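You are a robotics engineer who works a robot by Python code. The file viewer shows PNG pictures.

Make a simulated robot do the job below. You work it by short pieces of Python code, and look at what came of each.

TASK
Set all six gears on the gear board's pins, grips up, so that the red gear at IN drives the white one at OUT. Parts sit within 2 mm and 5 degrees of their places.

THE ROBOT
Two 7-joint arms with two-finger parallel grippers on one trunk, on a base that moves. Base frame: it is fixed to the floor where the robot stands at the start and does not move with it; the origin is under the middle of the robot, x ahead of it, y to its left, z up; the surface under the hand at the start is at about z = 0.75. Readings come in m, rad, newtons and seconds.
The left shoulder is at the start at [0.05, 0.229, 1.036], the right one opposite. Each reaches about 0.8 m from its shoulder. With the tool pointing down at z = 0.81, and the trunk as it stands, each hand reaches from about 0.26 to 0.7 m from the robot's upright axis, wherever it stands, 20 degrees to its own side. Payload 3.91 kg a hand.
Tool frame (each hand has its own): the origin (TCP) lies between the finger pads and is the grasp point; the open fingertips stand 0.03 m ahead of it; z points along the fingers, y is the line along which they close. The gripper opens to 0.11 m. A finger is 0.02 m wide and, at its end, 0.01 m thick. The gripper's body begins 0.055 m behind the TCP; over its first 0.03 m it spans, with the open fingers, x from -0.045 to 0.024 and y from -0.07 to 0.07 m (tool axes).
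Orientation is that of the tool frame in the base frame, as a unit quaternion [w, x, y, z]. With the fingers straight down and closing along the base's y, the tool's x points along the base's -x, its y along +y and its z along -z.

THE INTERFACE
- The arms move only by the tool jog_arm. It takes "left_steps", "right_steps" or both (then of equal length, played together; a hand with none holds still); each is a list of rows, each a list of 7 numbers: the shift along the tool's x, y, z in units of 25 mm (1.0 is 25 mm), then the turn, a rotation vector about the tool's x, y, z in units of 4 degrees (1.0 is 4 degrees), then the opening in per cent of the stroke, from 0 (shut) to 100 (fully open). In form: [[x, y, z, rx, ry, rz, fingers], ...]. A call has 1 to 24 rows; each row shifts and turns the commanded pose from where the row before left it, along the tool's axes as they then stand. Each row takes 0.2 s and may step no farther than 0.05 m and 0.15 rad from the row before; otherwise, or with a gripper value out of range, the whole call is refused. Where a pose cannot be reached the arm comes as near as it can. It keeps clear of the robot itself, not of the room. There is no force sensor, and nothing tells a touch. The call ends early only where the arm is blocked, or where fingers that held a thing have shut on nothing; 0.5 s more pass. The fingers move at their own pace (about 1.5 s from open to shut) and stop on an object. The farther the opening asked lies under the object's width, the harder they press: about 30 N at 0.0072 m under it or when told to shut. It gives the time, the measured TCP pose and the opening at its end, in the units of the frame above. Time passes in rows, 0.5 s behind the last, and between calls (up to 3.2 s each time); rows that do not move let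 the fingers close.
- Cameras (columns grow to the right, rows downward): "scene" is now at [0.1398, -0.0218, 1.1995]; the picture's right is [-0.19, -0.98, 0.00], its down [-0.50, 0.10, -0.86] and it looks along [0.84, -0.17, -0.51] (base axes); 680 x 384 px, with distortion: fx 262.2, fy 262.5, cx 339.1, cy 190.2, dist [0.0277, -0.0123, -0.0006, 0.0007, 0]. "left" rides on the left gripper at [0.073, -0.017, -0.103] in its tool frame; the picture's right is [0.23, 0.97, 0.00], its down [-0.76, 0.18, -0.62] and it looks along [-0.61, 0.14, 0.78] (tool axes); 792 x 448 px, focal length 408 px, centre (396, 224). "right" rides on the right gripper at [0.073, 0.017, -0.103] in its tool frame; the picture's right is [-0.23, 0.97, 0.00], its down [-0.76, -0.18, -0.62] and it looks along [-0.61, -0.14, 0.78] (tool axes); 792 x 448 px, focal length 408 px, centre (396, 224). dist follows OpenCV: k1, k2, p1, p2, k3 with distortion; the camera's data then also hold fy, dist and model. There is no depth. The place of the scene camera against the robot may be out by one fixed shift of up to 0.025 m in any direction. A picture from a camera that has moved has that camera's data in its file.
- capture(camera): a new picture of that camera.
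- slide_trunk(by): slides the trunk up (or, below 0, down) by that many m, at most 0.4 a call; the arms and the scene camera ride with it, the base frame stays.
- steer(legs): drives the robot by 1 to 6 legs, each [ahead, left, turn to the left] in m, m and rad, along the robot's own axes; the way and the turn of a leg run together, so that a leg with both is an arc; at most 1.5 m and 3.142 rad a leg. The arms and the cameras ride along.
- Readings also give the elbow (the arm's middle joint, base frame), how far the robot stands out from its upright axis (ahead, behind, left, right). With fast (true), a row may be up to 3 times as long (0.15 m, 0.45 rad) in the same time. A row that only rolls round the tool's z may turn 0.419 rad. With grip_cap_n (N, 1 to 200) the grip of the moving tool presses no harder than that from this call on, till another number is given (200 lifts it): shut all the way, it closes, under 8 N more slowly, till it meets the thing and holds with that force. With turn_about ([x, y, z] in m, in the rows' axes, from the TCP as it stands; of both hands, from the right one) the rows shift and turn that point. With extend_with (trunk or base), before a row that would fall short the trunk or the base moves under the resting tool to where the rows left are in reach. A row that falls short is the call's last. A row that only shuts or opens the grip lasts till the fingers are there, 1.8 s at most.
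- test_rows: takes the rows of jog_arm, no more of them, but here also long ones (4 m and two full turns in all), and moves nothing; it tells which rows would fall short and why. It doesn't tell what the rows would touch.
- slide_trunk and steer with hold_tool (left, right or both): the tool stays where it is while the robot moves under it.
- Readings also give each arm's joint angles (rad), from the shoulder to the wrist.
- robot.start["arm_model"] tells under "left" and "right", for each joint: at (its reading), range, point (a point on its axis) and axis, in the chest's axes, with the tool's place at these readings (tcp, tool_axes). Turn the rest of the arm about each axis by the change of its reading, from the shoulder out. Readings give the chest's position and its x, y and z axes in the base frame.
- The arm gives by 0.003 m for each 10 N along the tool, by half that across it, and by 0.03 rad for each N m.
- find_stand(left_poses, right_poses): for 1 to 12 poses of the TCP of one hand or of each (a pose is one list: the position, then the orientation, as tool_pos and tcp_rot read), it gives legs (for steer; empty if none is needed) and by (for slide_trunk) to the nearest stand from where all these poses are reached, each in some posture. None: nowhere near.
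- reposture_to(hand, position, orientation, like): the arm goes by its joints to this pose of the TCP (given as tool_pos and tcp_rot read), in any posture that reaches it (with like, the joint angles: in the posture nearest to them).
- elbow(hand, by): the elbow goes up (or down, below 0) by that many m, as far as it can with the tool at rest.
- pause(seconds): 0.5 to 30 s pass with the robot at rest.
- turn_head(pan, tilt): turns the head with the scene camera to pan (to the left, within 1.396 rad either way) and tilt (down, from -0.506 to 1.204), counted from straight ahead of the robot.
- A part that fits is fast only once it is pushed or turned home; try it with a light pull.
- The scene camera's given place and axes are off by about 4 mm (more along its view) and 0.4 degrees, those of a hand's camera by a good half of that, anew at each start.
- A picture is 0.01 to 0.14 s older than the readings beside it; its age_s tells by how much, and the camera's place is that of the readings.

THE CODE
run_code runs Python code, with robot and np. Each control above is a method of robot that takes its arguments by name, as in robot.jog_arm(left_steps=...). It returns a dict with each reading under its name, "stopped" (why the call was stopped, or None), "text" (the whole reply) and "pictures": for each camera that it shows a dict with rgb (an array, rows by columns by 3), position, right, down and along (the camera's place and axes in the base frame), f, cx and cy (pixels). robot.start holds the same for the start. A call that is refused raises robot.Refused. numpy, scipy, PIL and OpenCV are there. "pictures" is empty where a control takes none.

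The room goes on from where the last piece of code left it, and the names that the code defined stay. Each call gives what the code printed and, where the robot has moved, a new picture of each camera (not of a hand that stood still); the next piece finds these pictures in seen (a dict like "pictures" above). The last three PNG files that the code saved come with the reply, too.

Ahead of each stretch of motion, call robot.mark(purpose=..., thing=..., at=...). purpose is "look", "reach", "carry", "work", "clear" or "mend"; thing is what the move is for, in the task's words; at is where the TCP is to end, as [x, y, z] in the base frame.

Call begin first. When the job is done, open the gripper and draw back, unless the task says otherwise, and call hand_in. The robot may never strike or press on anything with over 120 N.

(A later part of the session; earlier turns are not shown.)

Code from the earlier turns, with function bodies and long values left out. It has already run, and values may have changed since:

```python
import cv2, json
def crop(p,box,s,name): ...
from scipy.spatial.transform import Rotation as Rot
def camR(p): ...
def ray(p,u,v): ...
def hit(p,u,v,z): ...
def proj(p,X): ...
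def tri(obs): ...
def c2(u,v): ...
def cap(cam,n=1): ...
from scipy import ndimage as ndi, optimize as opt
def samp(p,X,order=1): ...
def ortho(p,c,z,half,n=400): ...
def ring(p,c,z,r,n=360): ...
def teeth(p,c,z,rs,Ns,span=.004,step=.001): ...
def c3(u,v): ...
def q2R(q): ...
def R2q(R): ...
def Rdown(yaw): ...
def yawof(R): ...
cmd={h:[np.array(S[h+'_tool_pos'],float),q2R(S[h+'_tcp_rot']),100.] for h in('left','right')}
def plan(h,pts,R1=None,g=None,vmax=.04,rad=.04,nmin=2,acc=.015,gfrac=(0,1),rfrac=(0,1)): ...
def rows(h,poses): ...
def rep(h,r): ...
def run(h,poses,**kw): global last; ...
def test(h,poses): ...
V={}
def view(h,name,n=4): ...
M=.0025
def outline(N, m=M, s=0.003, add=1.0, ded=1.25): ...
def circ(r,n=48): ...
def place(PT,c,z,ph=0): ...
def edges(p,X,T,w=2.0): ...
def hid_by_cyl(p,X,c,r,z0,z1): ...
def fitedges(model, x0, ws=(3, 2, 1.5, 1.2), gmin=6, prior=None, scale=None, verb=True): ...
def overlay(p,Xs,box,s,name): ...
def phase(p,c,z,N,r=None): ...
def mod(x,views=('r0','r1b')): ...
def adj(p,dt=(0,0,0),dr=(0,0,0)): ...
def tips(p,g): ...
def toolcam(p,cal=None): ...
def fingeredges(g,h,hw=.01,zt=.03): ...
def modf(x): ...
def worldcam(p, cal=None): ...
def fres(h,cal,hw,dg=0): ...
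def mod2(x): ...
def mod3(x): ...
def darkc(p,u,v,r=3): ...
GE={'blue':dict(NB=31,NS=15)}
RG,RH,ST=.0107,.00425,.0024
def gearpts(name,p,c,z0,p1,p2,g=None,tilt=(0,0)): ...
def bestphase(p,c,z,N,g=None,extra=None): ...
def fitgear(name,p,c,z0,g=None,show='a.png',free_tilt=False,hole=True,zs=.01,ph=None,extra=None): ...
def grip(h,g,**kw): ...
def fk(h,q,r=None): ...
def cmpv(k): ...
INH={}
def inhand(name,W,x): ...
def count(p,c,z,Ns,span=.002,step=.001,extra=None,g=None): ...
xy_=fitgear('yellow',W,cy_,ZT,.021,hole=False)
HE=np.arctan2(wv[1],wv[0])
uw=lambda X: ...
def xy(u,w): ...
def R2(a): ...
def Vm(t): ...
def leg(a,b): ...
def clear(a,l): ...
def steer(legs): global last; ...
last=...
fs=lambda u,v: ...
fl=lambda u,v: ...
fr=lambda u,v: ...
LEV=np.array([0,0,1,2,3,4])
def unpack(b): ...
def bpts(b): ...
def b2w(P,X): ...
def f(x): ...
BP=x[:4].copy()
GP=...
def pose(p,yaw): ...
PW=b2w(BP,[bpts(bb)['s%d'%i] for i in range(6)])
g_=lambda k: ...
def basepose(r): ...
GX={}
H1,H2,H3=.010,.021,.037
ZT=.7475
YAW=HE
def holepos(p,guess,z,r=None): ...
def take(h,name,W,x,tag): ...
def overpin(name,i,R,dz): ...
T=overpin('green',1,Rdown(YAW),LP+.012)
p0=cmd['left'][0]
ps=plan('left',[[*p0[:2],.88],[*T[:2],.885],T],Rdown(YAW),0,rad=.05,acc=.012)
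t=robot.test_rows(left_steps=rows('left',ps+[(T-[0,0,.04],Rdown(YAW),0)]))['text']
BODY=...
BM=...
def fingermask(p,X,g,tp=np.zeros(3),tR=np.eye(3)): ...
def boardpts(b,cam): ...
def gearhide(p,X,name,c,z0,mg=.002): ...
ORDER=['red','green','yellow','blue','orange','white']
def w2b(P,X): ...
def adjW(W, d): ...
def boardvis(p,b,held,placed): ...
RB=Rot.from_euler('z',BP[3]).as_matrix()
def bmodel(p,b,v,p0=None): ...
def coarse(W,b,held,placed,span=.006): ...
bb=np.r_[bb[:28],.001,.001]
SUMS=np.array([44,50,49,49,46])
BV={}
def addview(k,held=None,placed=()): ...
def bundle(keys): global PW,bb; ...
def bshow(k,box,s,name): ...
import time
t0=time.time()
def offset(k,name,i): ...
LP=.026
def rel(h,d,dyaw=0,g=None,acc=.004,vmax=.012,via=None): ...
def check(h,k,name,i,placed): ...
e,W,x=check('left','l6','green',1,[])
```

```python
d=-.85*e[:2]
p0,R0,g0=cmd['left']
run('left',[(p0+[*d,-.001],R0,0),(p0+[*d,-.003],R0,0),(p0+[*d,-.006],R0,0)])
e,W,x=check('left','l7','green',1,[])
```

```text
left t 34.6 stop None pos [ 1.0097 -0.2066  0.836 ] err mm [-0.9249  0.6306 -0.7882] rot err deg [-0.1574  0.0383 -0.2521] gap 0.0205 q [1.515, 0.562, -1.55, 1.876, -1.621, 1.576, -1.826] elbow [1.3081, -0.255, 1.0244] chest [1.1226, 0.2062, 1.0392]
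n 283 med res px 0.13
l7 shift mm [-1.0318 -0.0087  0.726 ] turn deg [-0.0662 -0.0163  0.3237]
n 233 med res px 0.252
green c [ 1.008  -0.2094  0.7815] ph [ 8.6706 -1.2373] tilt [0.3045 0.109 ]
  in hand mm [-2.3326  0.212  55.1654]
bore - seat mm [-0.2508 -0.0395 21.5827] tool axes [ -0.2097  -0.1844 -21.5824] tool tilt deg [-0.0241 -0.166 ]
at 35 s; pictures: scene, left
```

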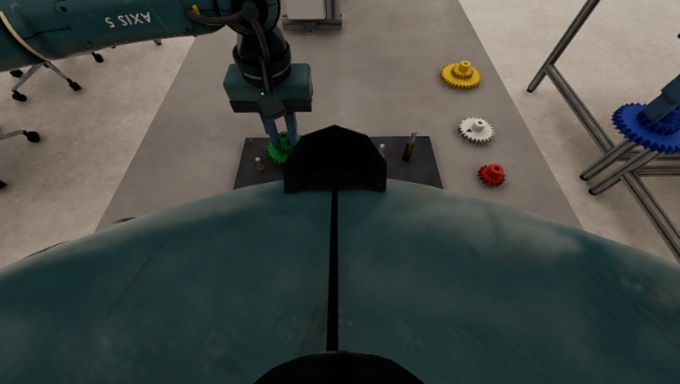

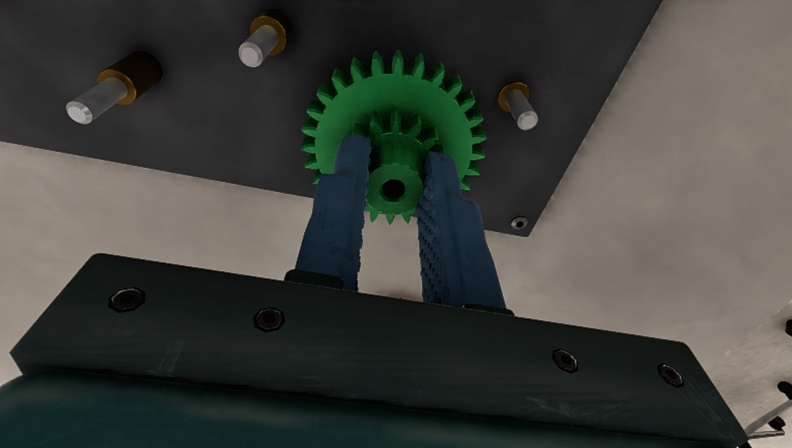

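```python
rel('left',[-e[0]*.7,-e[1]*.7,-e[2]-.0007],acc=.004,vmax=.007)
e,W,x=check('left','l8','green',1,[]); bshow('l8',(0,0,600,280),2.5,'a.png')
```

```text
left t 35.9 stop None pos [ 1.0104 -0.2066  0.8153] err mm [-0.4005  0.603   0.7946] rot err deg [-0.3746  0.1747 -0.1928] gap 0.0202 q [1.52, 0.564, -1.604, 1.878, -1.637, 1.524, -1.822] elbow [1.3049, -0.2567, 1.0172] chest [1.123, 0.2059, 1.0348]
n 287 med res px 0.153
l8 shift mm [-1.4631  0.2583  0.2824] turn deg [ 0.0683 -0.0513  0.2876]
n 232 med res px 0.272
green c [ 1.008  -0.2093  0.7606] ph [ 8.2729 -0.9766] tilt [-0.1729  0.5679]
  in hand mm [-2.5626  0.1378 55.1351]
bore - seat mm [-0.2607  0.0112  0.6798] tool axes [-0.1131 -0.2368 -0.6792] tool tilt deg [-0.1388 -0.2795]
at 36 s; pictures: scene, left, a.png
```

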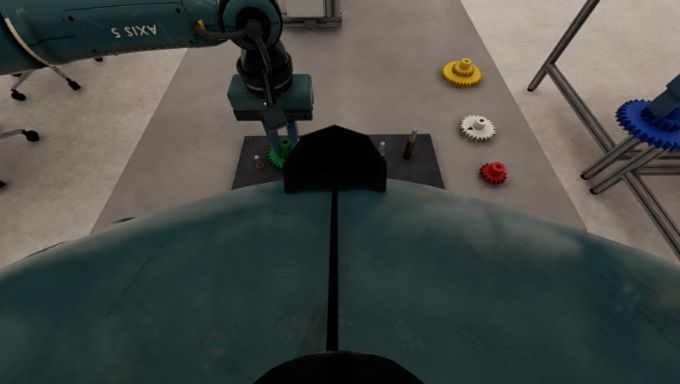

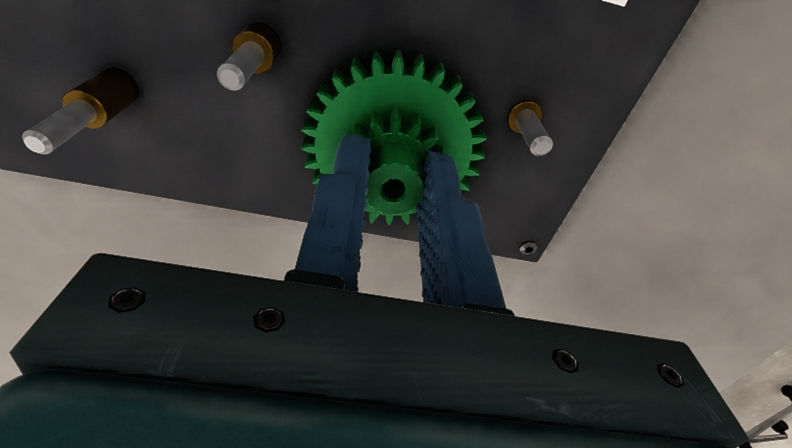

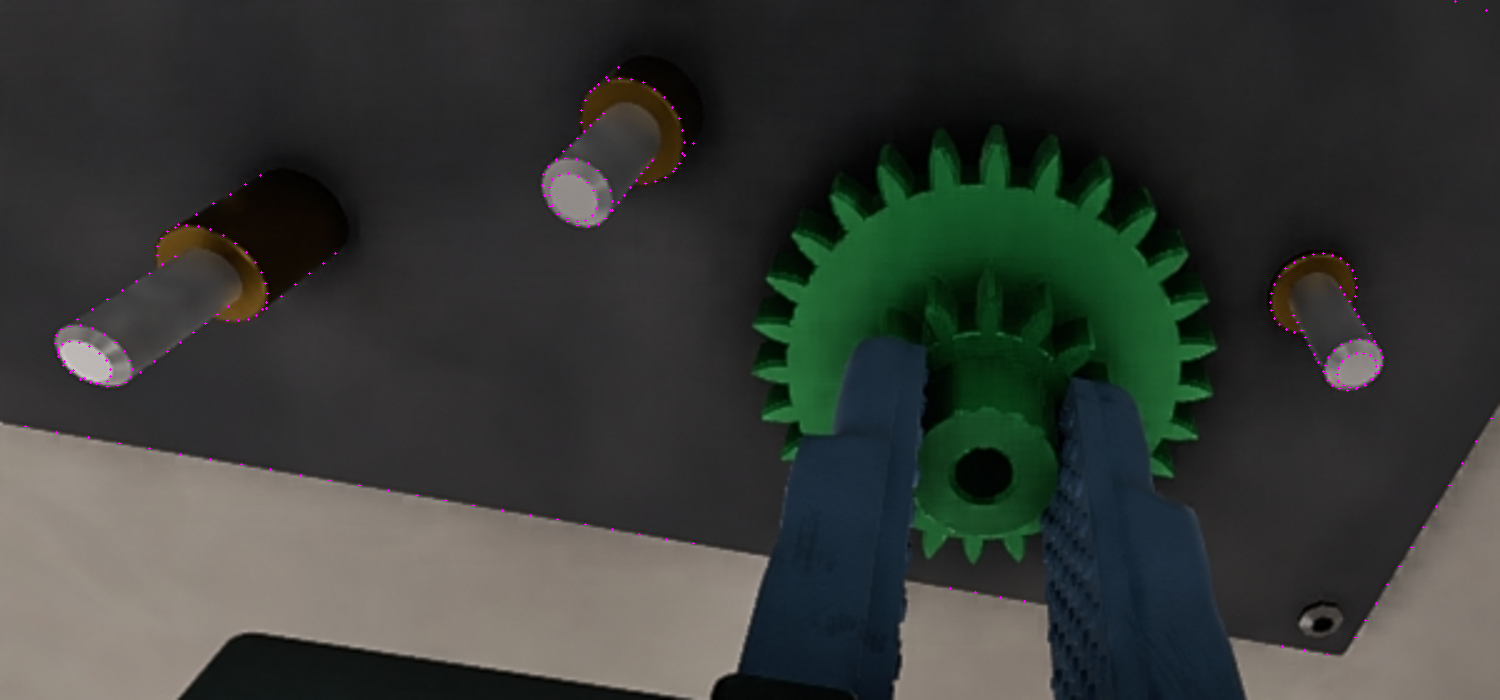

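```python
SEAT={}
def seated(h,k,name,placed,show='a.png'):
    view(h,k); W=addview(k,None,placed); i=ORDER.index(name)
    x=fitgear(name,W,PW[i],PW[i][2],V[k]['read'][h+'_finger_gap'],free_tilt=True,hole=False,show=show); print('off seat mm',(x[:3]-PW[i])*1e3); SEAT[name]=x; return x
VIA=np.r_[xy(.39,.23),.925]
robot.mark(purpose='clear',thing='green gear',at=list(VIA))
grip('left',36); x=seated('left','l9','green',['green'])
if abs(x[2]-PW[1][2])<.0015:
    p0=cmd['left'][0]; run('left',plan('left',[[*p0[:2],.90],VIA],Rdown(YAW),40,rad=.045,acc=.012))
    view('left','l10'); W=addview('l10',None,['green'])
```

```text
left t 36.7 stop None pos [ 1.0119 -0.2061  0.8142] err mm [ 1.0995  1.103  -0.3054] rot err deg [ 0.0979  0.0596 -0.1928] gap 0.0392 q [1.517, 0.56, -1.604, 1.873, -1.63, 1.525, -1.826] elbow [1.3074, -0.257, 1.0163] chest [1.123, 0.2062, 1.0348]
n 284 med res px 0.157
l9 shift mm [-2.176   0.2864 -0.2682] turn deg [ 0.0291 -0.1345  0.3288]
n 292 med res px 0.275
green c [ 1.0081 -0.2094  0.7598] ph [ 8.3527 21.2362] tilt [0.2028 0.0359]
  in hand mm [-3.7743  0.5177 55.2754]
off seat mm [-0.2022 -0.1008 -0.1572]
left t 38.7 stop None pos [ 0.8858 -0.2374  0.9233] err mm [-0.1809 -3.374  -1.7   ] rot err deg [ 0.1575 -0.0384 -0.1928] gap 0.0421 q [1.693, 0.15, -1.491, 1.269, -1.48, 1.702, -2.011] elbow [1.1854, -0.2293, 1.0763] chest [1.1229, 0.2062, 1.0348]
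n 51 med res px 0.063
l10 shift mm [-0.409  -0.1505 -0.1603] turn deg [0.0056 0.0184 0.3303]
at 39 s; pictures: scene, left, a.png
```

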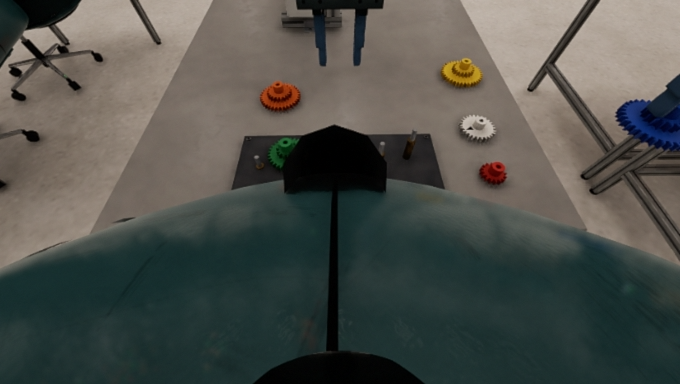

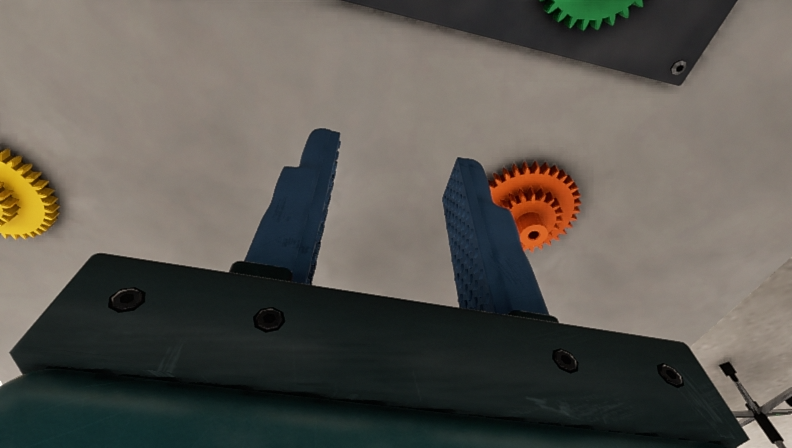

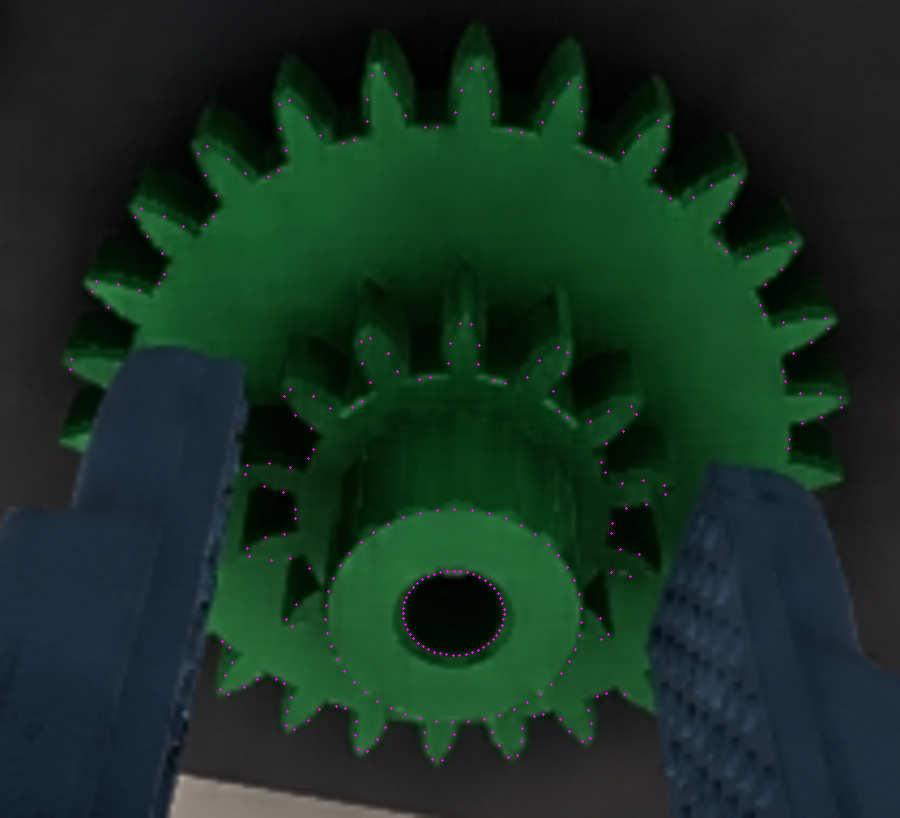

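```python
def steer(legs,hold=None):
    global last
    C0_=np.array(last['chest axes']).T; p0=np.array(last['chest position'])
    r=robot.steer(legs=legs,**({'hold_tool':hold} if hold else {})); last=r; print(r['text'])
    C1=np.array(r['chest axes']).T; p1=np.array(r['chest position']); D=C1@C0_.T; D=Rot.from_euler('z',np.arctan2(D[1,0],D[0,0])).as_matrix()
    for h in cmd:
        if hold not in(h,'both'):
            z=cmd[h][0][2]; cmd[h][0]=p1+D@(cmd[h][0]-p0); cmd[h][0][2]=z; cmd[h][1]=D@cmd[h][1]
        rep(h,r)
    print(uw(basepose(r)),np.degrees(basepose(r)[2]-HE)); return r
a0=basepose(last); a1=np.r_[xy(.33,-.285),HE-np.radians(56)]; l=leg(a0,a1); print(l)
robot.mark(purpose='reach',thing='yellow gear',at=[*GP['yellow'][:2],.801])
r=steer([l],'left')
```

```text
[0.01943020593970762, -0.06967344854140795, -0.971982972573529]
time: 47.2
left_tool_pos: [0.8702, -0.226, 0.9246]
left_tcp_rot: [0.0, 0.863, 0.505, 0.0]
left_finger_gap: 0.0421
left_joint angles: [1.735, 1.934, -1.401, 2.208, -1.422, 1.862, -1.871]
left_elbow: [1.1558, -0.2657, 1.0222]
right_tool_pos: [0.6883, 0.6238, 0.9489]
right_tcp_rot: [-0.001, 0.999, 0.044, -0.001]
right_finger_gap: 0.021
right_joint angles: [-0.01, 2.04, 0.056, 2.012, 2.014, -1.412, 0.419]
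right_elbow: [0.9567, 0.7518, 1.1754]
trunk travel left (down, up): [-0.257, 0.246]
robot x, y, heading: [1.0698, 0.2498, -3.063]
stands out: [0.396, 0.295, 0.582, 0.577]
chest position: [1.0701, 0.2537, 1.0363]
chest axes: [[-0.9967, -0.0816, -0.0001], [0.0816, -0.9967, 0.0004], [-0.0001, 0.0004, 1.0]]
head pan, tilt: [-0.002, 1.002]
left t 47.2 stop None pos [ 0.8702 -0.226   0.9246] err mm [-15.7809   8.026   -0.4   ] rot err deg [ 0.      0.     -1.9422] gap 0.0421 q [1.735, 1.934, -1.401, 2.208, -1.422, 1.862, -1.871] elbow [1.1558, -0.2657, 1.0222] chest [1.0701, 0.2537, 1.0363]
right t 47.2 stop None pos [0.6883 0.6238 0.9489] err mm [-0.3685  0.9639 -1.1   ] rot err deg [0.1098 0.1192 0.371 ] gap 0.021 q [-0.01, 2.04, 0.056, 2.012, 2.014, -1.412, 0.419] elbow [0.9567, 0.7518, 1.1754] chest [1.0701, 0.2537, 1.0363]
[ 0.3291 -0.2878] -57.93140383285627
at 47 s; pictures: scene, right, left
```

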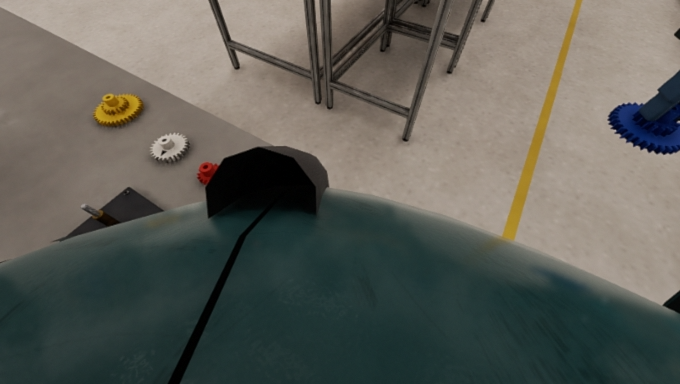

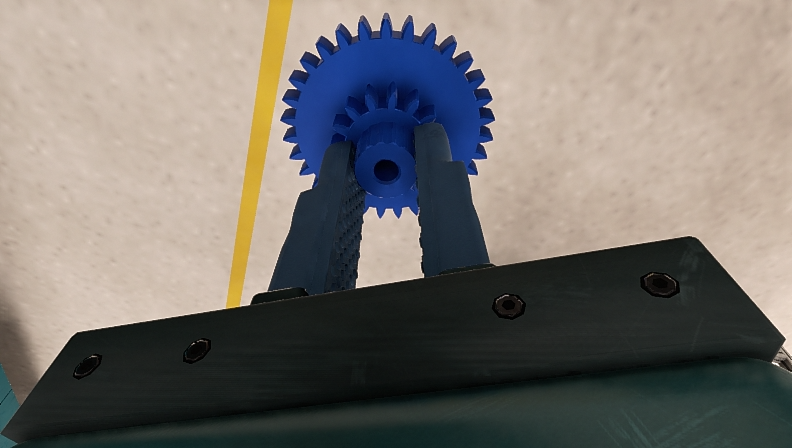

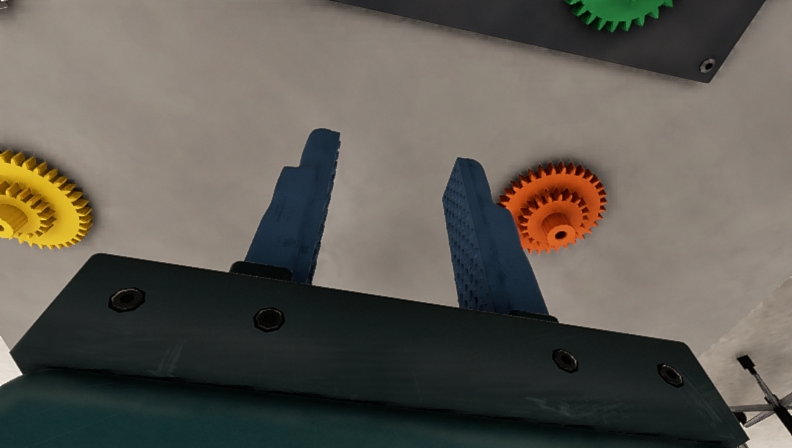

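```python
W=worldcam(view('left','l11')); cmd['left'][0]=W['ep'].copy(); cmd['left'][1]=W['eR'].copy()
c=hit(W,3.5,229.5,ZT+.036); print(c,GP['yellow'],xy_[:2]); c=(c[:2]+GP['yellow'][:2]+xy_[:2])/3
YY=HE-np.radians(10)
ps=plan('left',[[*c,.885],[*c,.83]],Rdown(YY),40,rad=.06,acc=.012)
t=robot.test_rows(left_steps=rows('left',ps+[(np.r_[c,.80],Rdown(YY),40)]))['text']; print(t,len(ps))
if 'every row' in t:
    r=run('left',ps); W=worldcam(view('left','l12')); cmpv('l12'); x=fitgear('yellow',W,c,ZT,.044)
```

```text
[ 0.5459 -0.2585  0.7835] [ 0.5427 -0.2569  0.7838] [ 0.5486 -0.2539]
every row is in reach 12
left t 50.0 stop None pos [ 0.5465 -0.256   0.8291] err mm [ 0.7813  0.4038 -0.9   ] rot err deg [-0.1547 -0.2043  0.1083] gap 0.0421 q [1.506, 0.874, -1.508, 0.906, -1.613, 1.559, -2.274] elbow [0.8434, -0.2189, 1.0218] chest [1.0701, 0.2533, 1.0363]
l12 read [ 0.8  0.4 -0.9] [-0.15 -0.2   0.11] cam [ 1.2 -0.7 -0.7] [-0.04 -0.13  0.11] fk [ 0.6  0.4 -1.7] [-0.08 -0.22  0.01]
n 440 med res px 0.18
yellow c [ 0.5457 -0.2546  0.748 ] ph [ 2.3449 12.3539] tilt [0. 0.]
  in hand mm [ 0.9104 -2.2141 81.2067]
at 50 s; pictures: scene, left, a.png
```

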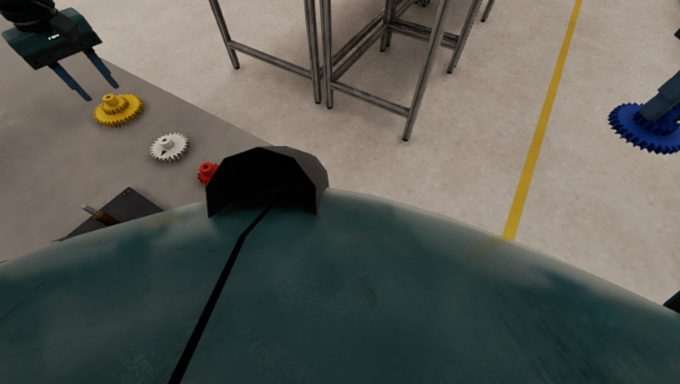

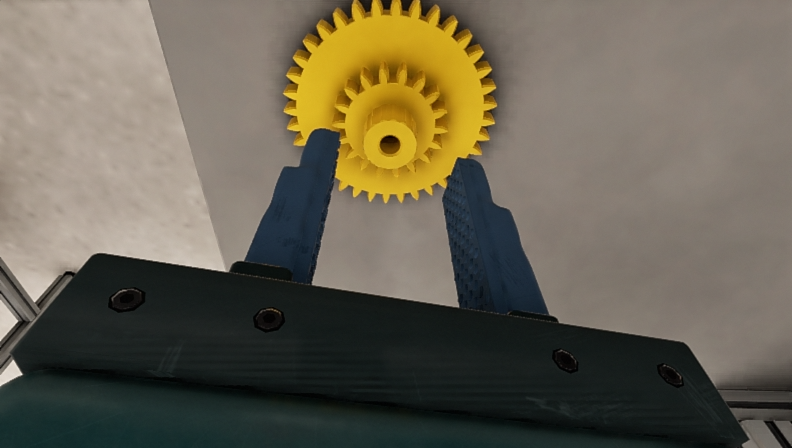

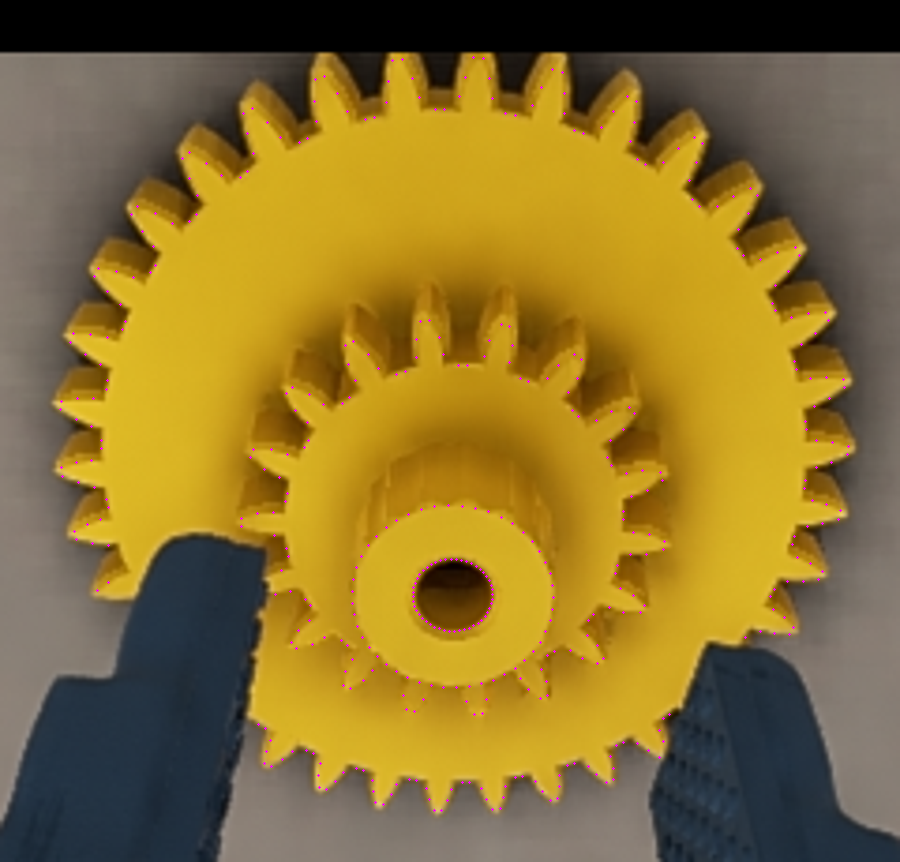

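```python
W,x,ok=take('left','yellow',W,x,'l13')
def meshturn(name,ph,other,oph):
    # turn (rad) of `name` that puts its teeth in the middle of the other's gaps; ph, oph = (wheel, pinion) phases
    i,j=ORDER.index(name),ORDER.index(other)
    def side(n,p,up): G=GE[n]; return (G['NS'],p[1]) if up and G['NS'] else (G['NB'],p[0])
    N1,p1=side(name,ph,j>i); N2,p2=side(other,oph,i>j); a=np.arctan2(*(PW[j]-PW[i])[1::-1])
    s=N1*(p1-a)+N2*(p2-a-np.pi)-np.pi
    return -((s+np.pi)%(2*np.pi)-np.pi)/N1
if ok: print(np.degrees(meshturn('yellow',INH['yellow']['ph']+YY,'green',SEAT['green'][3:5])))
```

```text
left t 51.1 stop None pos [ 0.5463 -0.2564  0.802 ] err mm [ 1.7127 -2.0164 -0.7868] rot err deg [-0.1027 -0.0508  0.1083] gap 0.039 q [1.459, 0.862, -1.511, 0.885, -1.613, 1.506, -2.283] elbow [0.8407, -0.2176, 1.0129] chest [1.0701, 0.2533, 1.0363]
n 383 med res px 0.229
yellow c [ 0.5473 -0.2541  0.7469] ph [ 2.314  12.3688] tilt [0. 0.]
  in hand mm [ 1.9144 -0.8511 55.6726]
left t 51.9 stop None pos [ 0.5463 -0.2564  0.802 ] err mm [ 1.7127 -2.0164 -0.7868] rot err deg [-0.1027 -0.0508  0.1083] gap 0.0197 q [1.459, 0.862, -1.511, 0.885, -1.613, 1.506, -2.281] elbow [0.8407, -0.2176, 1.0129] chest [1.0701, 0.2533, 1.0363]
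n 325 med res px 0.265
yellow c [ 0.5481 -0.2547  0.7468] ph [ 1.8276 11.9143] tilt [0.3307 0.121 ]
  in hand mm [ 1.9297  0.1614 55.8024]
1.0321684105087519
at 52 s; pictures: scene, left, a.png
```

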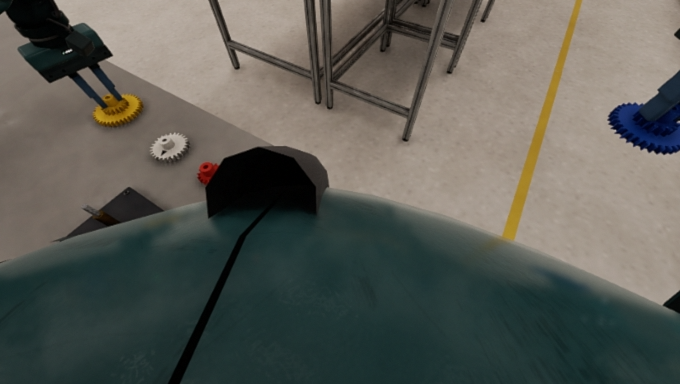

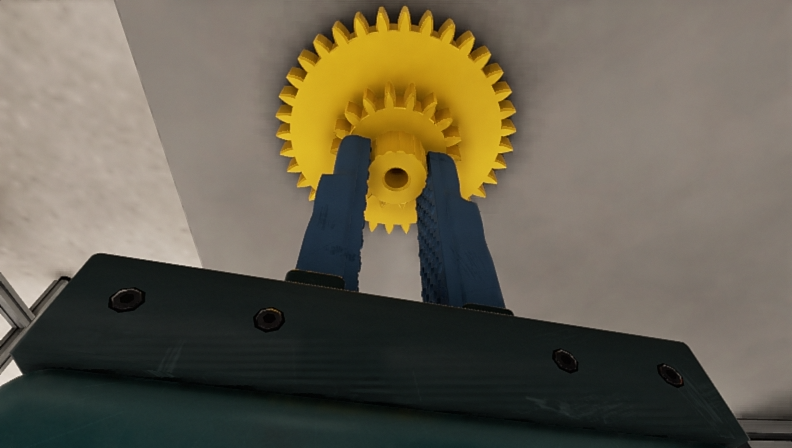

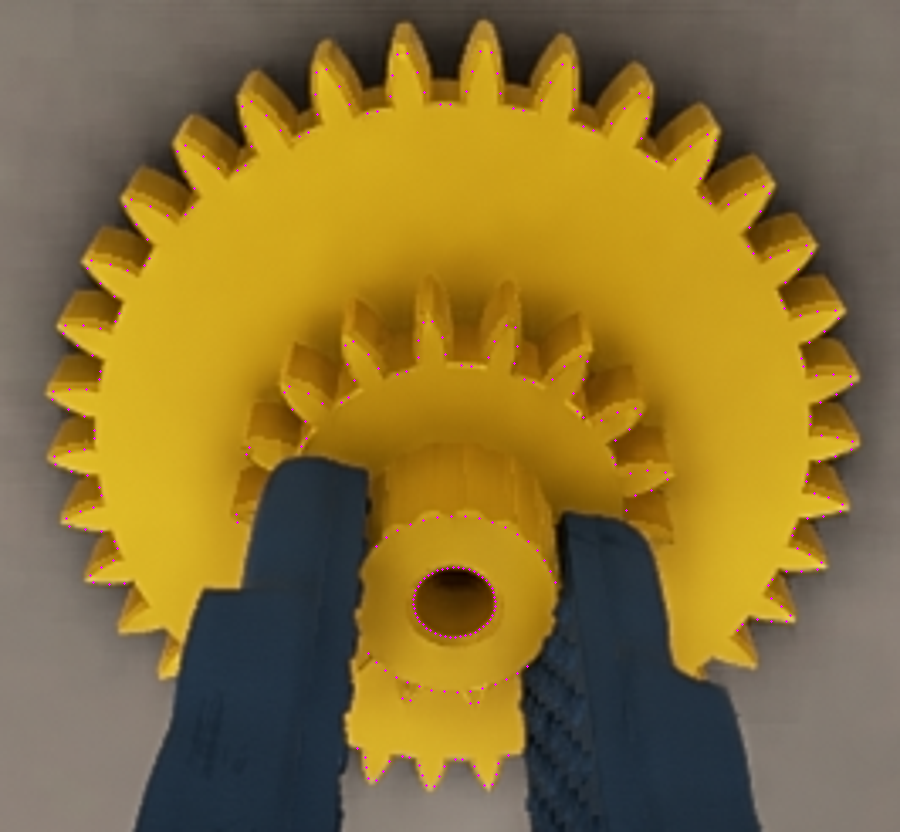

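```python
YY=YAW+meshturn('yellow',INH['yellow']['ph']+YAW,'green',SEAT['green'][3:5])
robot.mark(purpose='carry',thing='yellow gear',at=list(overpin('yellow',2,Rdown(YY),0)))
p0=cmd['left'][0]; ps=plan('left',[[*p0[:2],.88],np.r_[xy(.385,.215),.905]],Rdown(YY-np.radians(2)),0,rad=.05,acc=.012)
t=robot.test_rows(left_steps=rows('left',ps))['text']; print(t,len(ps))
if 'every row' in t:
    r=run('left',ps)
    if not r['stopped'] and r['left_finger_gap']>.017:
        a0=basepose(last); a1=np.r_[xy(.415,-.272),HE-np.radians(1.5)]; l=leg(a0,a1); print(l)
        r=steer([l],'left')
```

```text
every row is in reach 13
left t 54.9 stop None pos [ 0.8882 -0.217   0.9042] err mm [-0.2416  1.4073 -0.8   ] rot err deg [ 0.0587 -0.0984  0.1066] gap 0.0197 q [1.679, 2.016, -1.417, 2.288, -1.438, 1.792, -1.864] elbow [1.1773, -0.257, 1.028] chest [1.0703, 0.2532, 1.0362]
[-0.030202071811899062, 0.08527291396649883, 0.9850134622971596]
time: 63.1
left_tool_pos: [0.8804, -0.2132, 0.9056]
left_tcp_rot: [-0.001, 0.864, 0.504, -0.001]
left_finger_gap: 0.0197
left_joint angles: [1.637, 0.136, -1.466, 1.321, -1.534, 1.695, -1.944]
left_elbow: [1.1803, -0.2363, 1.0585]
right_tool_pos: [0.6161, 0.0961, 0.949]
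right_tcp_rot: [0.0, 0.864, 0.503, -0.002]
right_finger_gap: 0.021
right_joint angles: [-0.007, 2.042, 0.059, 2.011, 2.019, -1.417, 0.415]
right_elbow: [0.6629, 0.3898, 1.1748]
trunk travel left (down, up): [-0.254, 0.249]
robot x, y, heading: [1.1376, 0.1997, -2.091]
stands out: [0.533, 0.295, 0.313, 0.576]
chest position: [1.1373, 0.201, 1.0337]
chest axes: [[-0.4975, -0.8674, -0.0002], [0.8674, -0.4975, 0.0001], [-0.0002, -0.0001, 1.0]]
head pan, tilt: [-0.002, 1.002]
left t 63.1 stop None pos [ 0.8804 -0.2132  0.9056] err mm [-8.0416  5.2073  0.6   ] rot err deg [ 0.0397  0.1571 -1.1311] gap 0.0197 q [1.637, 0.136, -1.466, 1.321, -1.534, 1.695, -1.944] elbow [1.1803, -0.2363, 1.0585] chest [1.1373, 0.201, 1.0337]
right t 63.1 stop None pos [0.6161 0.0961 0.949 ] err mm [-0.3941  0.1463 -1.    ] rot err deg [-0.1149  0.1984  0.2523] gap 0.021 q [-0.007, 2.042, 0.059, 2.011, 2.019, -1.417, 0.415] elbow [0.6629, 0.3898, 1.1748] chest [1.1373, 0.201, 1.0337]
[ 0.413  -0.2719] -2.4483430901220986
at 63 s; pictures: scene, right, left
```

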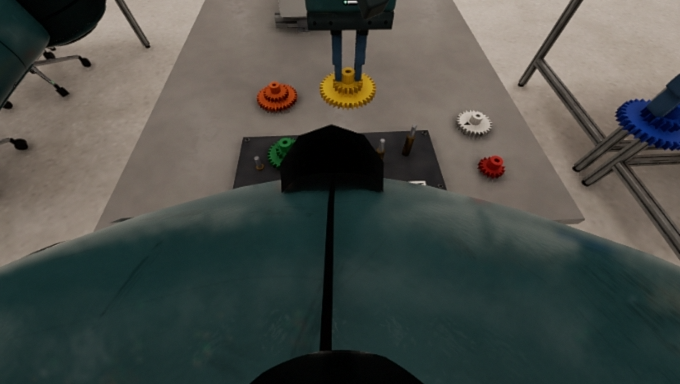

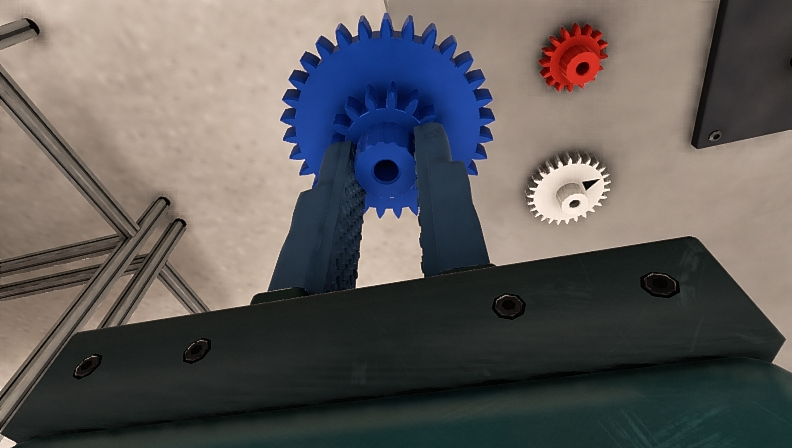

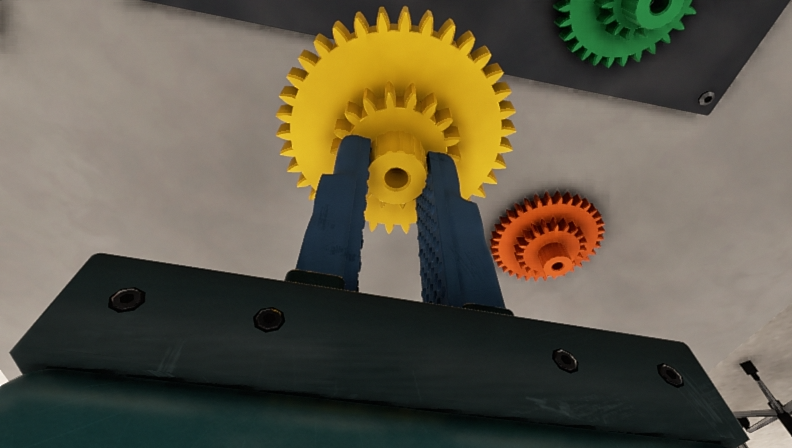

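```python
view('left','l14'); W=addview('l14','yellow',['green']); cmd['left'][0]=W['ep'].copy(); cmd['left'][1]=W['eR'].copy()
x=fitgear('green',W,PW[1],PW[1][2],None,hole=False,show=None,ph=SEAT['green'][3:5]); print((x[:3]-PW[1])*1e3)
GX['orange']=fitgear('orange',W,GX['orange'],ZT,.021,show=None,zs=.0002)
def soft(h,pts,R,g,**kw):
    T=np.array(pts[-1],float); ps=plan(h,list(pts[:-1])+[T+[0,0,.009]],R,g,**kw)
    return ps+[(T+[0,0,.003],R,g),(T,R,g)]
T=overpin('yellow',2,Rdown(YY),LP+.006)
ps=soft('left',[[*T[:2],.90],T],Rdown(YY),0,rad=.03,acc=.01,vmax=.03)
t=robot.test_rows(left_steps=rows('left',ps+[(T-[0,0,.034],Rdown(YY),0)]))['text']; print(t,len(ps))
if 'every row' in t:
    r=run('left',ps); e,W,x=check('left','l15','yellow',2,['green']); bshow('l15',(0,0,792,300),2,'a.png')
    print('mesh turn',np.degrees(meshturn('yellow',x[3:5],'green',SEAT['green'][3:5])))
```

```text
n 53 med res px 0.065
l14 shift mm [-0.8182 -0.977   0.0768] turn deg [0.0139 0.0273 0.2549]
n 177 med res px 0.084
green c [ 1.0088 -0.21    0.7591] ph [ 8.3578 21.7091] tilt [0. 0.]
  in hand mm [ 67.0597 110.8312 146.1081]
[ 0.5411 -0.6671 -0.8436]
n 400 med res px 0.148
orange c [ 0.9591 -0.3839  0.7476] ph [-0.177   6.1625] tilt [0. 0.]
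  in hand mm [-108.9973  152.2842  157.5925]
every row is in reach 9
left t 65.4 stop None pos [ 0.9709 -0.1608  0.8585] err mm [ 0.9193  0.207  -0.2566] rot err deg [ 0.1578 -0.037  -0.5566] gap 0.0197 q [1.545, 0.394, -1.497, 1.854, -1.574, 1.637, -1.634] elbow [1.2508, -0.259, 1.0296] chest [1.1374, 0.201, 1.0337]
n 295 med res px 0.158
l15 shift mm [-1.2647 -0.1139 -0.1574] turn deg [-0.0836  0.0995  0.2083]
n 326 med res px 0.256
yellow c [ 0.9707 -0.1589  0.8029] ph [12.3083 22.295 ] tilt [0.26   0.2713]
  in hand mm [ 1.891   0.2068 55.6887]
bore - seat mm [-0.2636  0.4044 31.9128] tool axes [  0.2841  -0.448  -31.912 ] tool tilt deg [-0.0163  0.0908]
mesh turn 0.4143371374059095
at 65 s; pictures: scene, left, a.png
```

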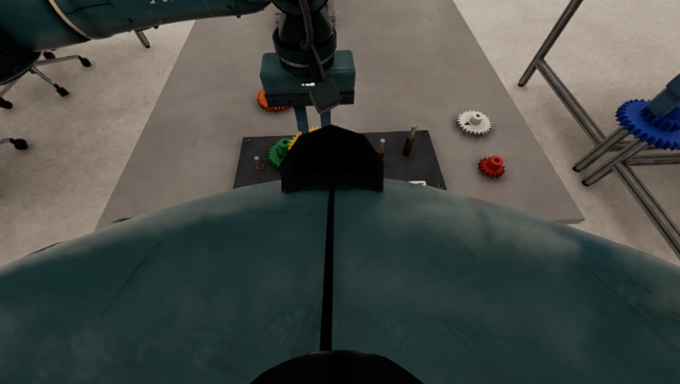

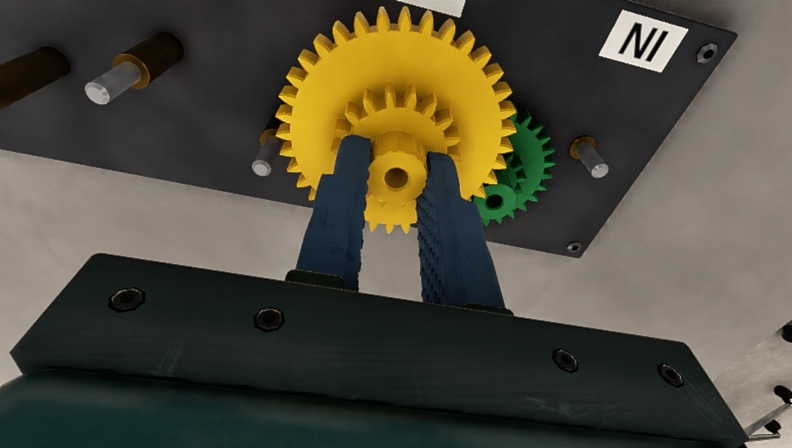

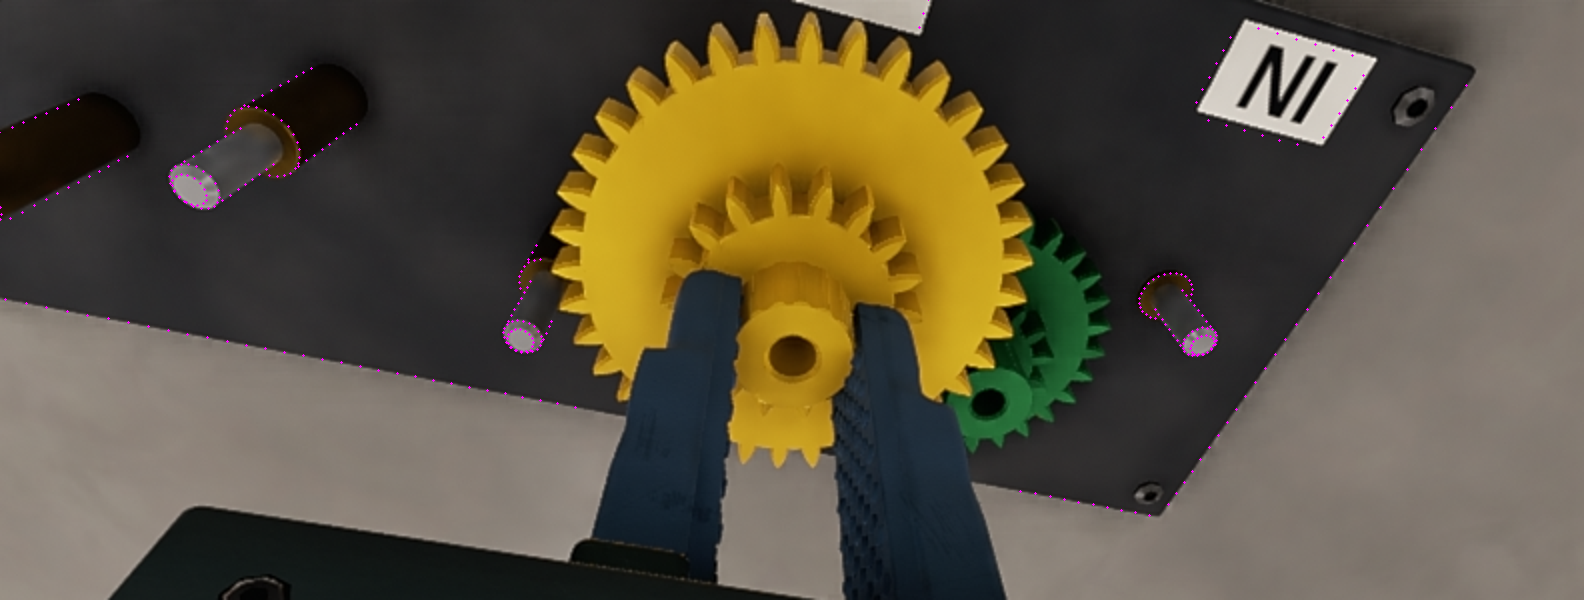

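```python
q=w2b(BP,[hit(W,u/2-.5,v/2-.5,BP[2]) for u,v in[(1377,59),(1246,19),(1197,109),(1323,145)]]); print(q)
bb[2]=q[[0,3],0].mean(); bb[3]=q[[1,2],0].mean(); bb[8]=q[:2,1].mean(); bb[9]=q[2:,1].mean()
bundle(['l1','l2','l5','l7','l9','l15']); e=offset('l15','yellow',2)
def enter(h,e,dyaw,to):
    p0,R0,g0=cmd[h]; R=Rot.from_euler('z',dyaw).as_matrix()@R0; d=-.85*e[:2]; zs=[max(e[2]-.003,LP+.001),LP,LP-.003]
    while zs[-1]-.005>to+.001: zs.append(zs[-1]-.005)
    return run(h,[(p0+[*d,z-e[2]],R,0) for z in zs+[to]])
if np.linalg.norm(e[:2])<.0012:
    enter('left',e,meshturn('yellow',x[3:5],'green',SEAT['green'][3:5]),.018)
    e,W,x=check('left','l16','yellow',2,['green']); print('mesh turn',np.degrees(meshturn('yellow',x[3:5],'green',SEAT['green'][3:5])))
```

```text
[[0.0244 0.0059 0.    ]
 [0.0587 0.0055 0.    ]
 [0.059  0.0256 0.    ]
 [0.0243 0.026  0.    ]]
n 1768 med res px 0.132
{'L': np.float64(0.3695476187133869), 'W': np.float64(0.14914420322493838), 'lab': array([[0.0245, 0.0591],
       [0.1291, 0.2404],
       [0.2915, 0.3364]]), 'lb': array([0.0055, 0.0259]), 'pin': array([[0.0426, 0.0715],
       [0.0928, 0.0939],
       [0.1488, 0.0664],
       [0.203 , 0.0952],
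       [0.2591, 0.0703],
       [0.3132, 0.0899]]), 'h0': np.float64(0.002506180591936011), 'dh': np.float64(0.010915080848377967), 'lp': np.float64(0.025725696352770923), 'rs': np.float64(0.00693940509915537), 'rp': np.float64(0.00407385577988476), 't': np.float64(0.008)} [0.0013 0.0015] slack 0.06960072986992363 gaps [55.0434 62.3543 61.3787 61.3271 57.5722]
l1 [-0.7171  0.913  -0.1022] [0.0907 0.0465 0.0998]
l2 [-0.065   0.2738 -1.4982] [-0.0407  0.0477  0.2939]
l5 [-1.1681  0.4955 -0.5251] [-0.0416 -0.0808  0.3826]
l7 [-0.8336 -0.0725  0.2964] [-0.0897 -0.0364  0.3263]
l9 [-1.9722  0.1825 -0.7003] [-0.0487 -0.1416  0.332 ]
l15 [-1.3722 -0.1075 -0.4812] [-0.0539 -0.0378  0.3187]
bore - seat mm [-0.4529  0.5385 32.4076] tool axes [  0.3708  -0.6154 -32.4073] tool tilt deg [0.1207 0.1209]
left t 66.6 stop None pos [ 0.9716 -0.1612  0.8454] err mm [1.2343 0.2647 1.0509] rot err deg [-0.1579  0.0363 -0.4931] gap 0.0197 q [1.524, 0.4, -1.515, 1.859, -1.604, 1.618, -1.623] elbow [1.2557, -0.2626, 1.0214] chest [1.1373, 0.2009, 1.0338]
n 331 med res px 0.131
l16 shift mm [-0.8849  0.1531 -0.2374] turn deg [ 0.0153 -0.0841  0.3194]
n 328 med res px 0.251
yellow c [ 0.9711 -0.1594  0.7895] ph [12.9613 22.9435] tilt [0.0446 0.2427]
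  in hand mm [ 1.8984  0.2113 55.6442]
bore - seat mm [ 0.0431  0.1176 19.3361] tool axes [  0.0964   0.0031 -19.3363] tool tilt deg [ 0.0059 -0.0961]
mesh turn -0.20605130642303296
at 67 s; pictures: scene, left
```

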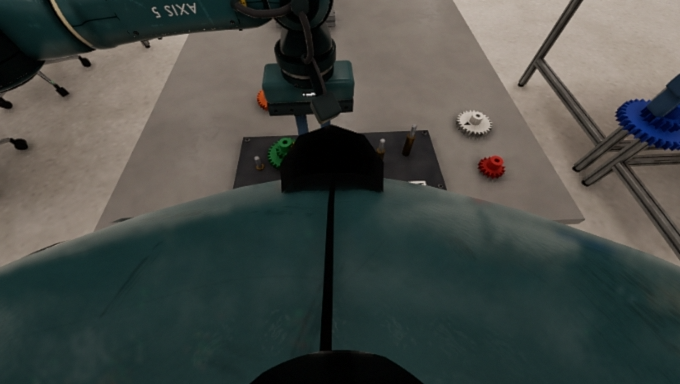

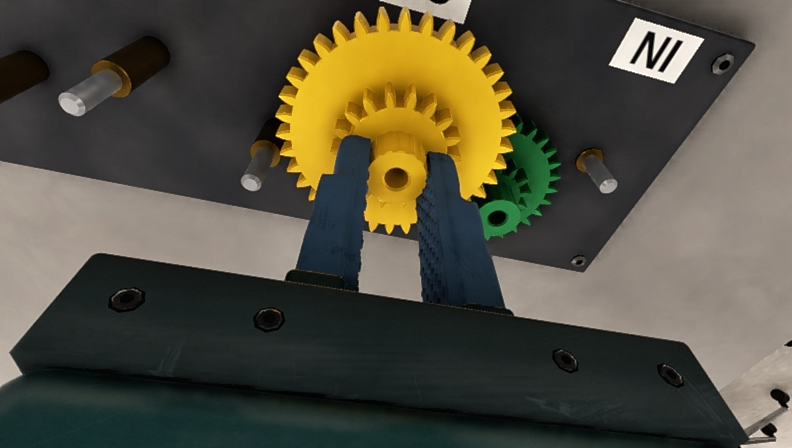

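```python
rel('left',[-e[0]*.7,-e[1]*.7,-e[2]-.0005],acc=.004,vmax=.006)
e,W,x=check('left','l17','yellow',2,['green'])
```

```text
left t 67.7 stop None pos [ 0.9698 -0.1613  0.826 ] err mm [-0.5355  0.2471  1.487 ] rot err deg [-0.0727 -0.3158 -0.4931] gap 0.0197 q [1.492, 0.394, -1.541, 1.85, -1.639, 1.593, -1.628] elbow [1.2534, -0.2611, 1.013] chest [1.1377, 0.2009, 1.0338]
n 338 med res px 0.138
l17 shift mm [-1.2178  0.1333 -0.2105] turn deg [ 0.0081 -0.0289  0.3161]
n 327 med res px 0.26
yellow c [ 0.9708 -0.1595  0.7705] ph [12.927  22.9672] tilt [ 0.0455 -0.0924]
  in hand mm [ 1.8592  0.2529 55.6974]
bore - seat mm [-0.251   0.0186  0.3114] tool axes [-0.093  -0.2321 -0.3128] tool tilt deg [ 0.3082 -0.017 ]
at 68 s; pictures: scene, left
```

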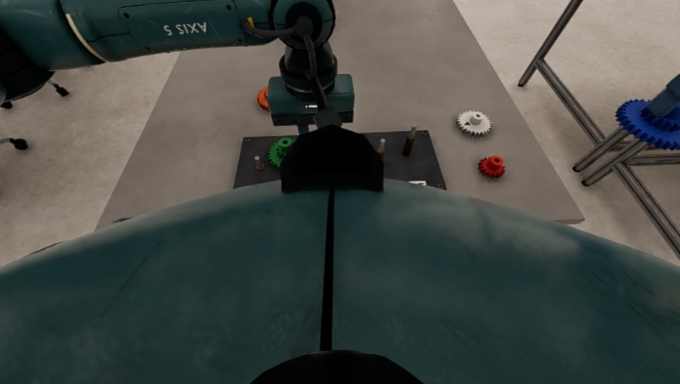

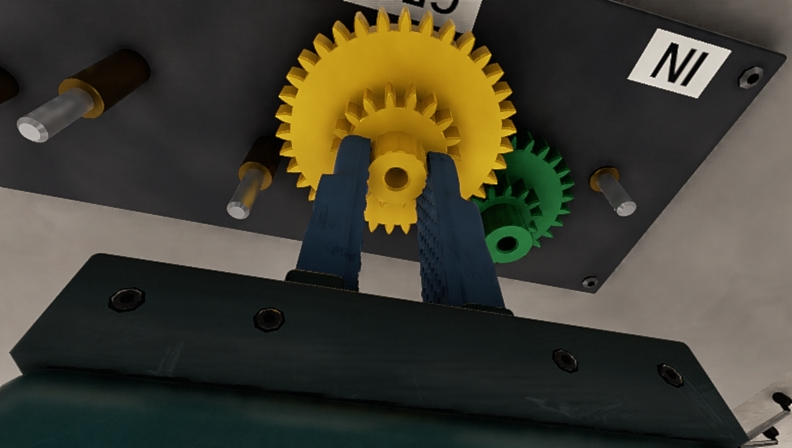

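```python
c=GX['orange'][:2]
robot.mark(purpose='clear',thing='yellow gear',at=[*cmd['left'][0][:2],.89])
grip('left',36); x=seated('left','l18','yellow',['green','yellow'])
if abs(x[2]-PW[2][2])<.0015:
    p0=cmd['left'][0]; ps=soft('left',[[*p0[:2],.895],[*c,.89],[*c,.828]],Rdown(YAW),40,rad=.04,acc=.012)
    t=robot.test_rows(left_steps=rows('left',ps+[(np.r_[c,.80],Rdown(YAW),40)]))['text']; print(t,len(ps))
    if 'every row' in t:
        robot.mark(purpose='reach',thing='orange gear',at=[*c,.801])
        r=run('left',ps); Wo=worldcam(view('left','l19')); xo=fitgear('orange',Wo,c,ZT,.044,show='b.png')
```

```text
left t 68.2 stop None pos [ 0.9705 -0.1598  0.8257] err mm [0.1645 1.7471 1.187 ] rot err deg [-0.0726 -0.3157 -0.6508] gap 0.0395 q [1.491, 0.391, -1.545, 1.85, -1.641, 1.592, -1.627] elbow [1.2529, -0.2599, 1.0116] chest [1.1375, 0.2011, 1.0337]
n 300 med res px 0.133
l18 shift mm [-1.8473 -0.3984 -0.3091] turn deg [-0.0091 -0.0619  0.3473]
n 384 med res px 0.276
yellow c [ 0.9708 -0.1595  0.7704] ph [2.9428 3.0077] tilt [0.0555 0.0437]
  in hand mm [ 1.2865  1.3112 54.3561]
off seat mm [-0.257  -0.0157  0.2166]
every row is in reach 13
left t 71.1 stop None pos [ 0.9598 -0.3834  0.8284] err mm [0.7332 0.511  0.4   ] rot err deg [-0.1191  0.1958 -0.0948] gap 0.0431 q [1.511, 0.323, -1.508, 1.004, -1.642, 1.576, -2.421] elbow [1.2307, -0.2571, 1.0174] chest [1.1374, 0.201, 1.0337]
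n 447 med res px 0.192
orange c [ 0.9591 -0.3837  0.7471] ph [10.1742  5.9121] tilt [0. 0.]
  in hand mm [-0.1341 -0.589  81.1152]
at 71 s; pictures: scene, left, a.png, b.png
```

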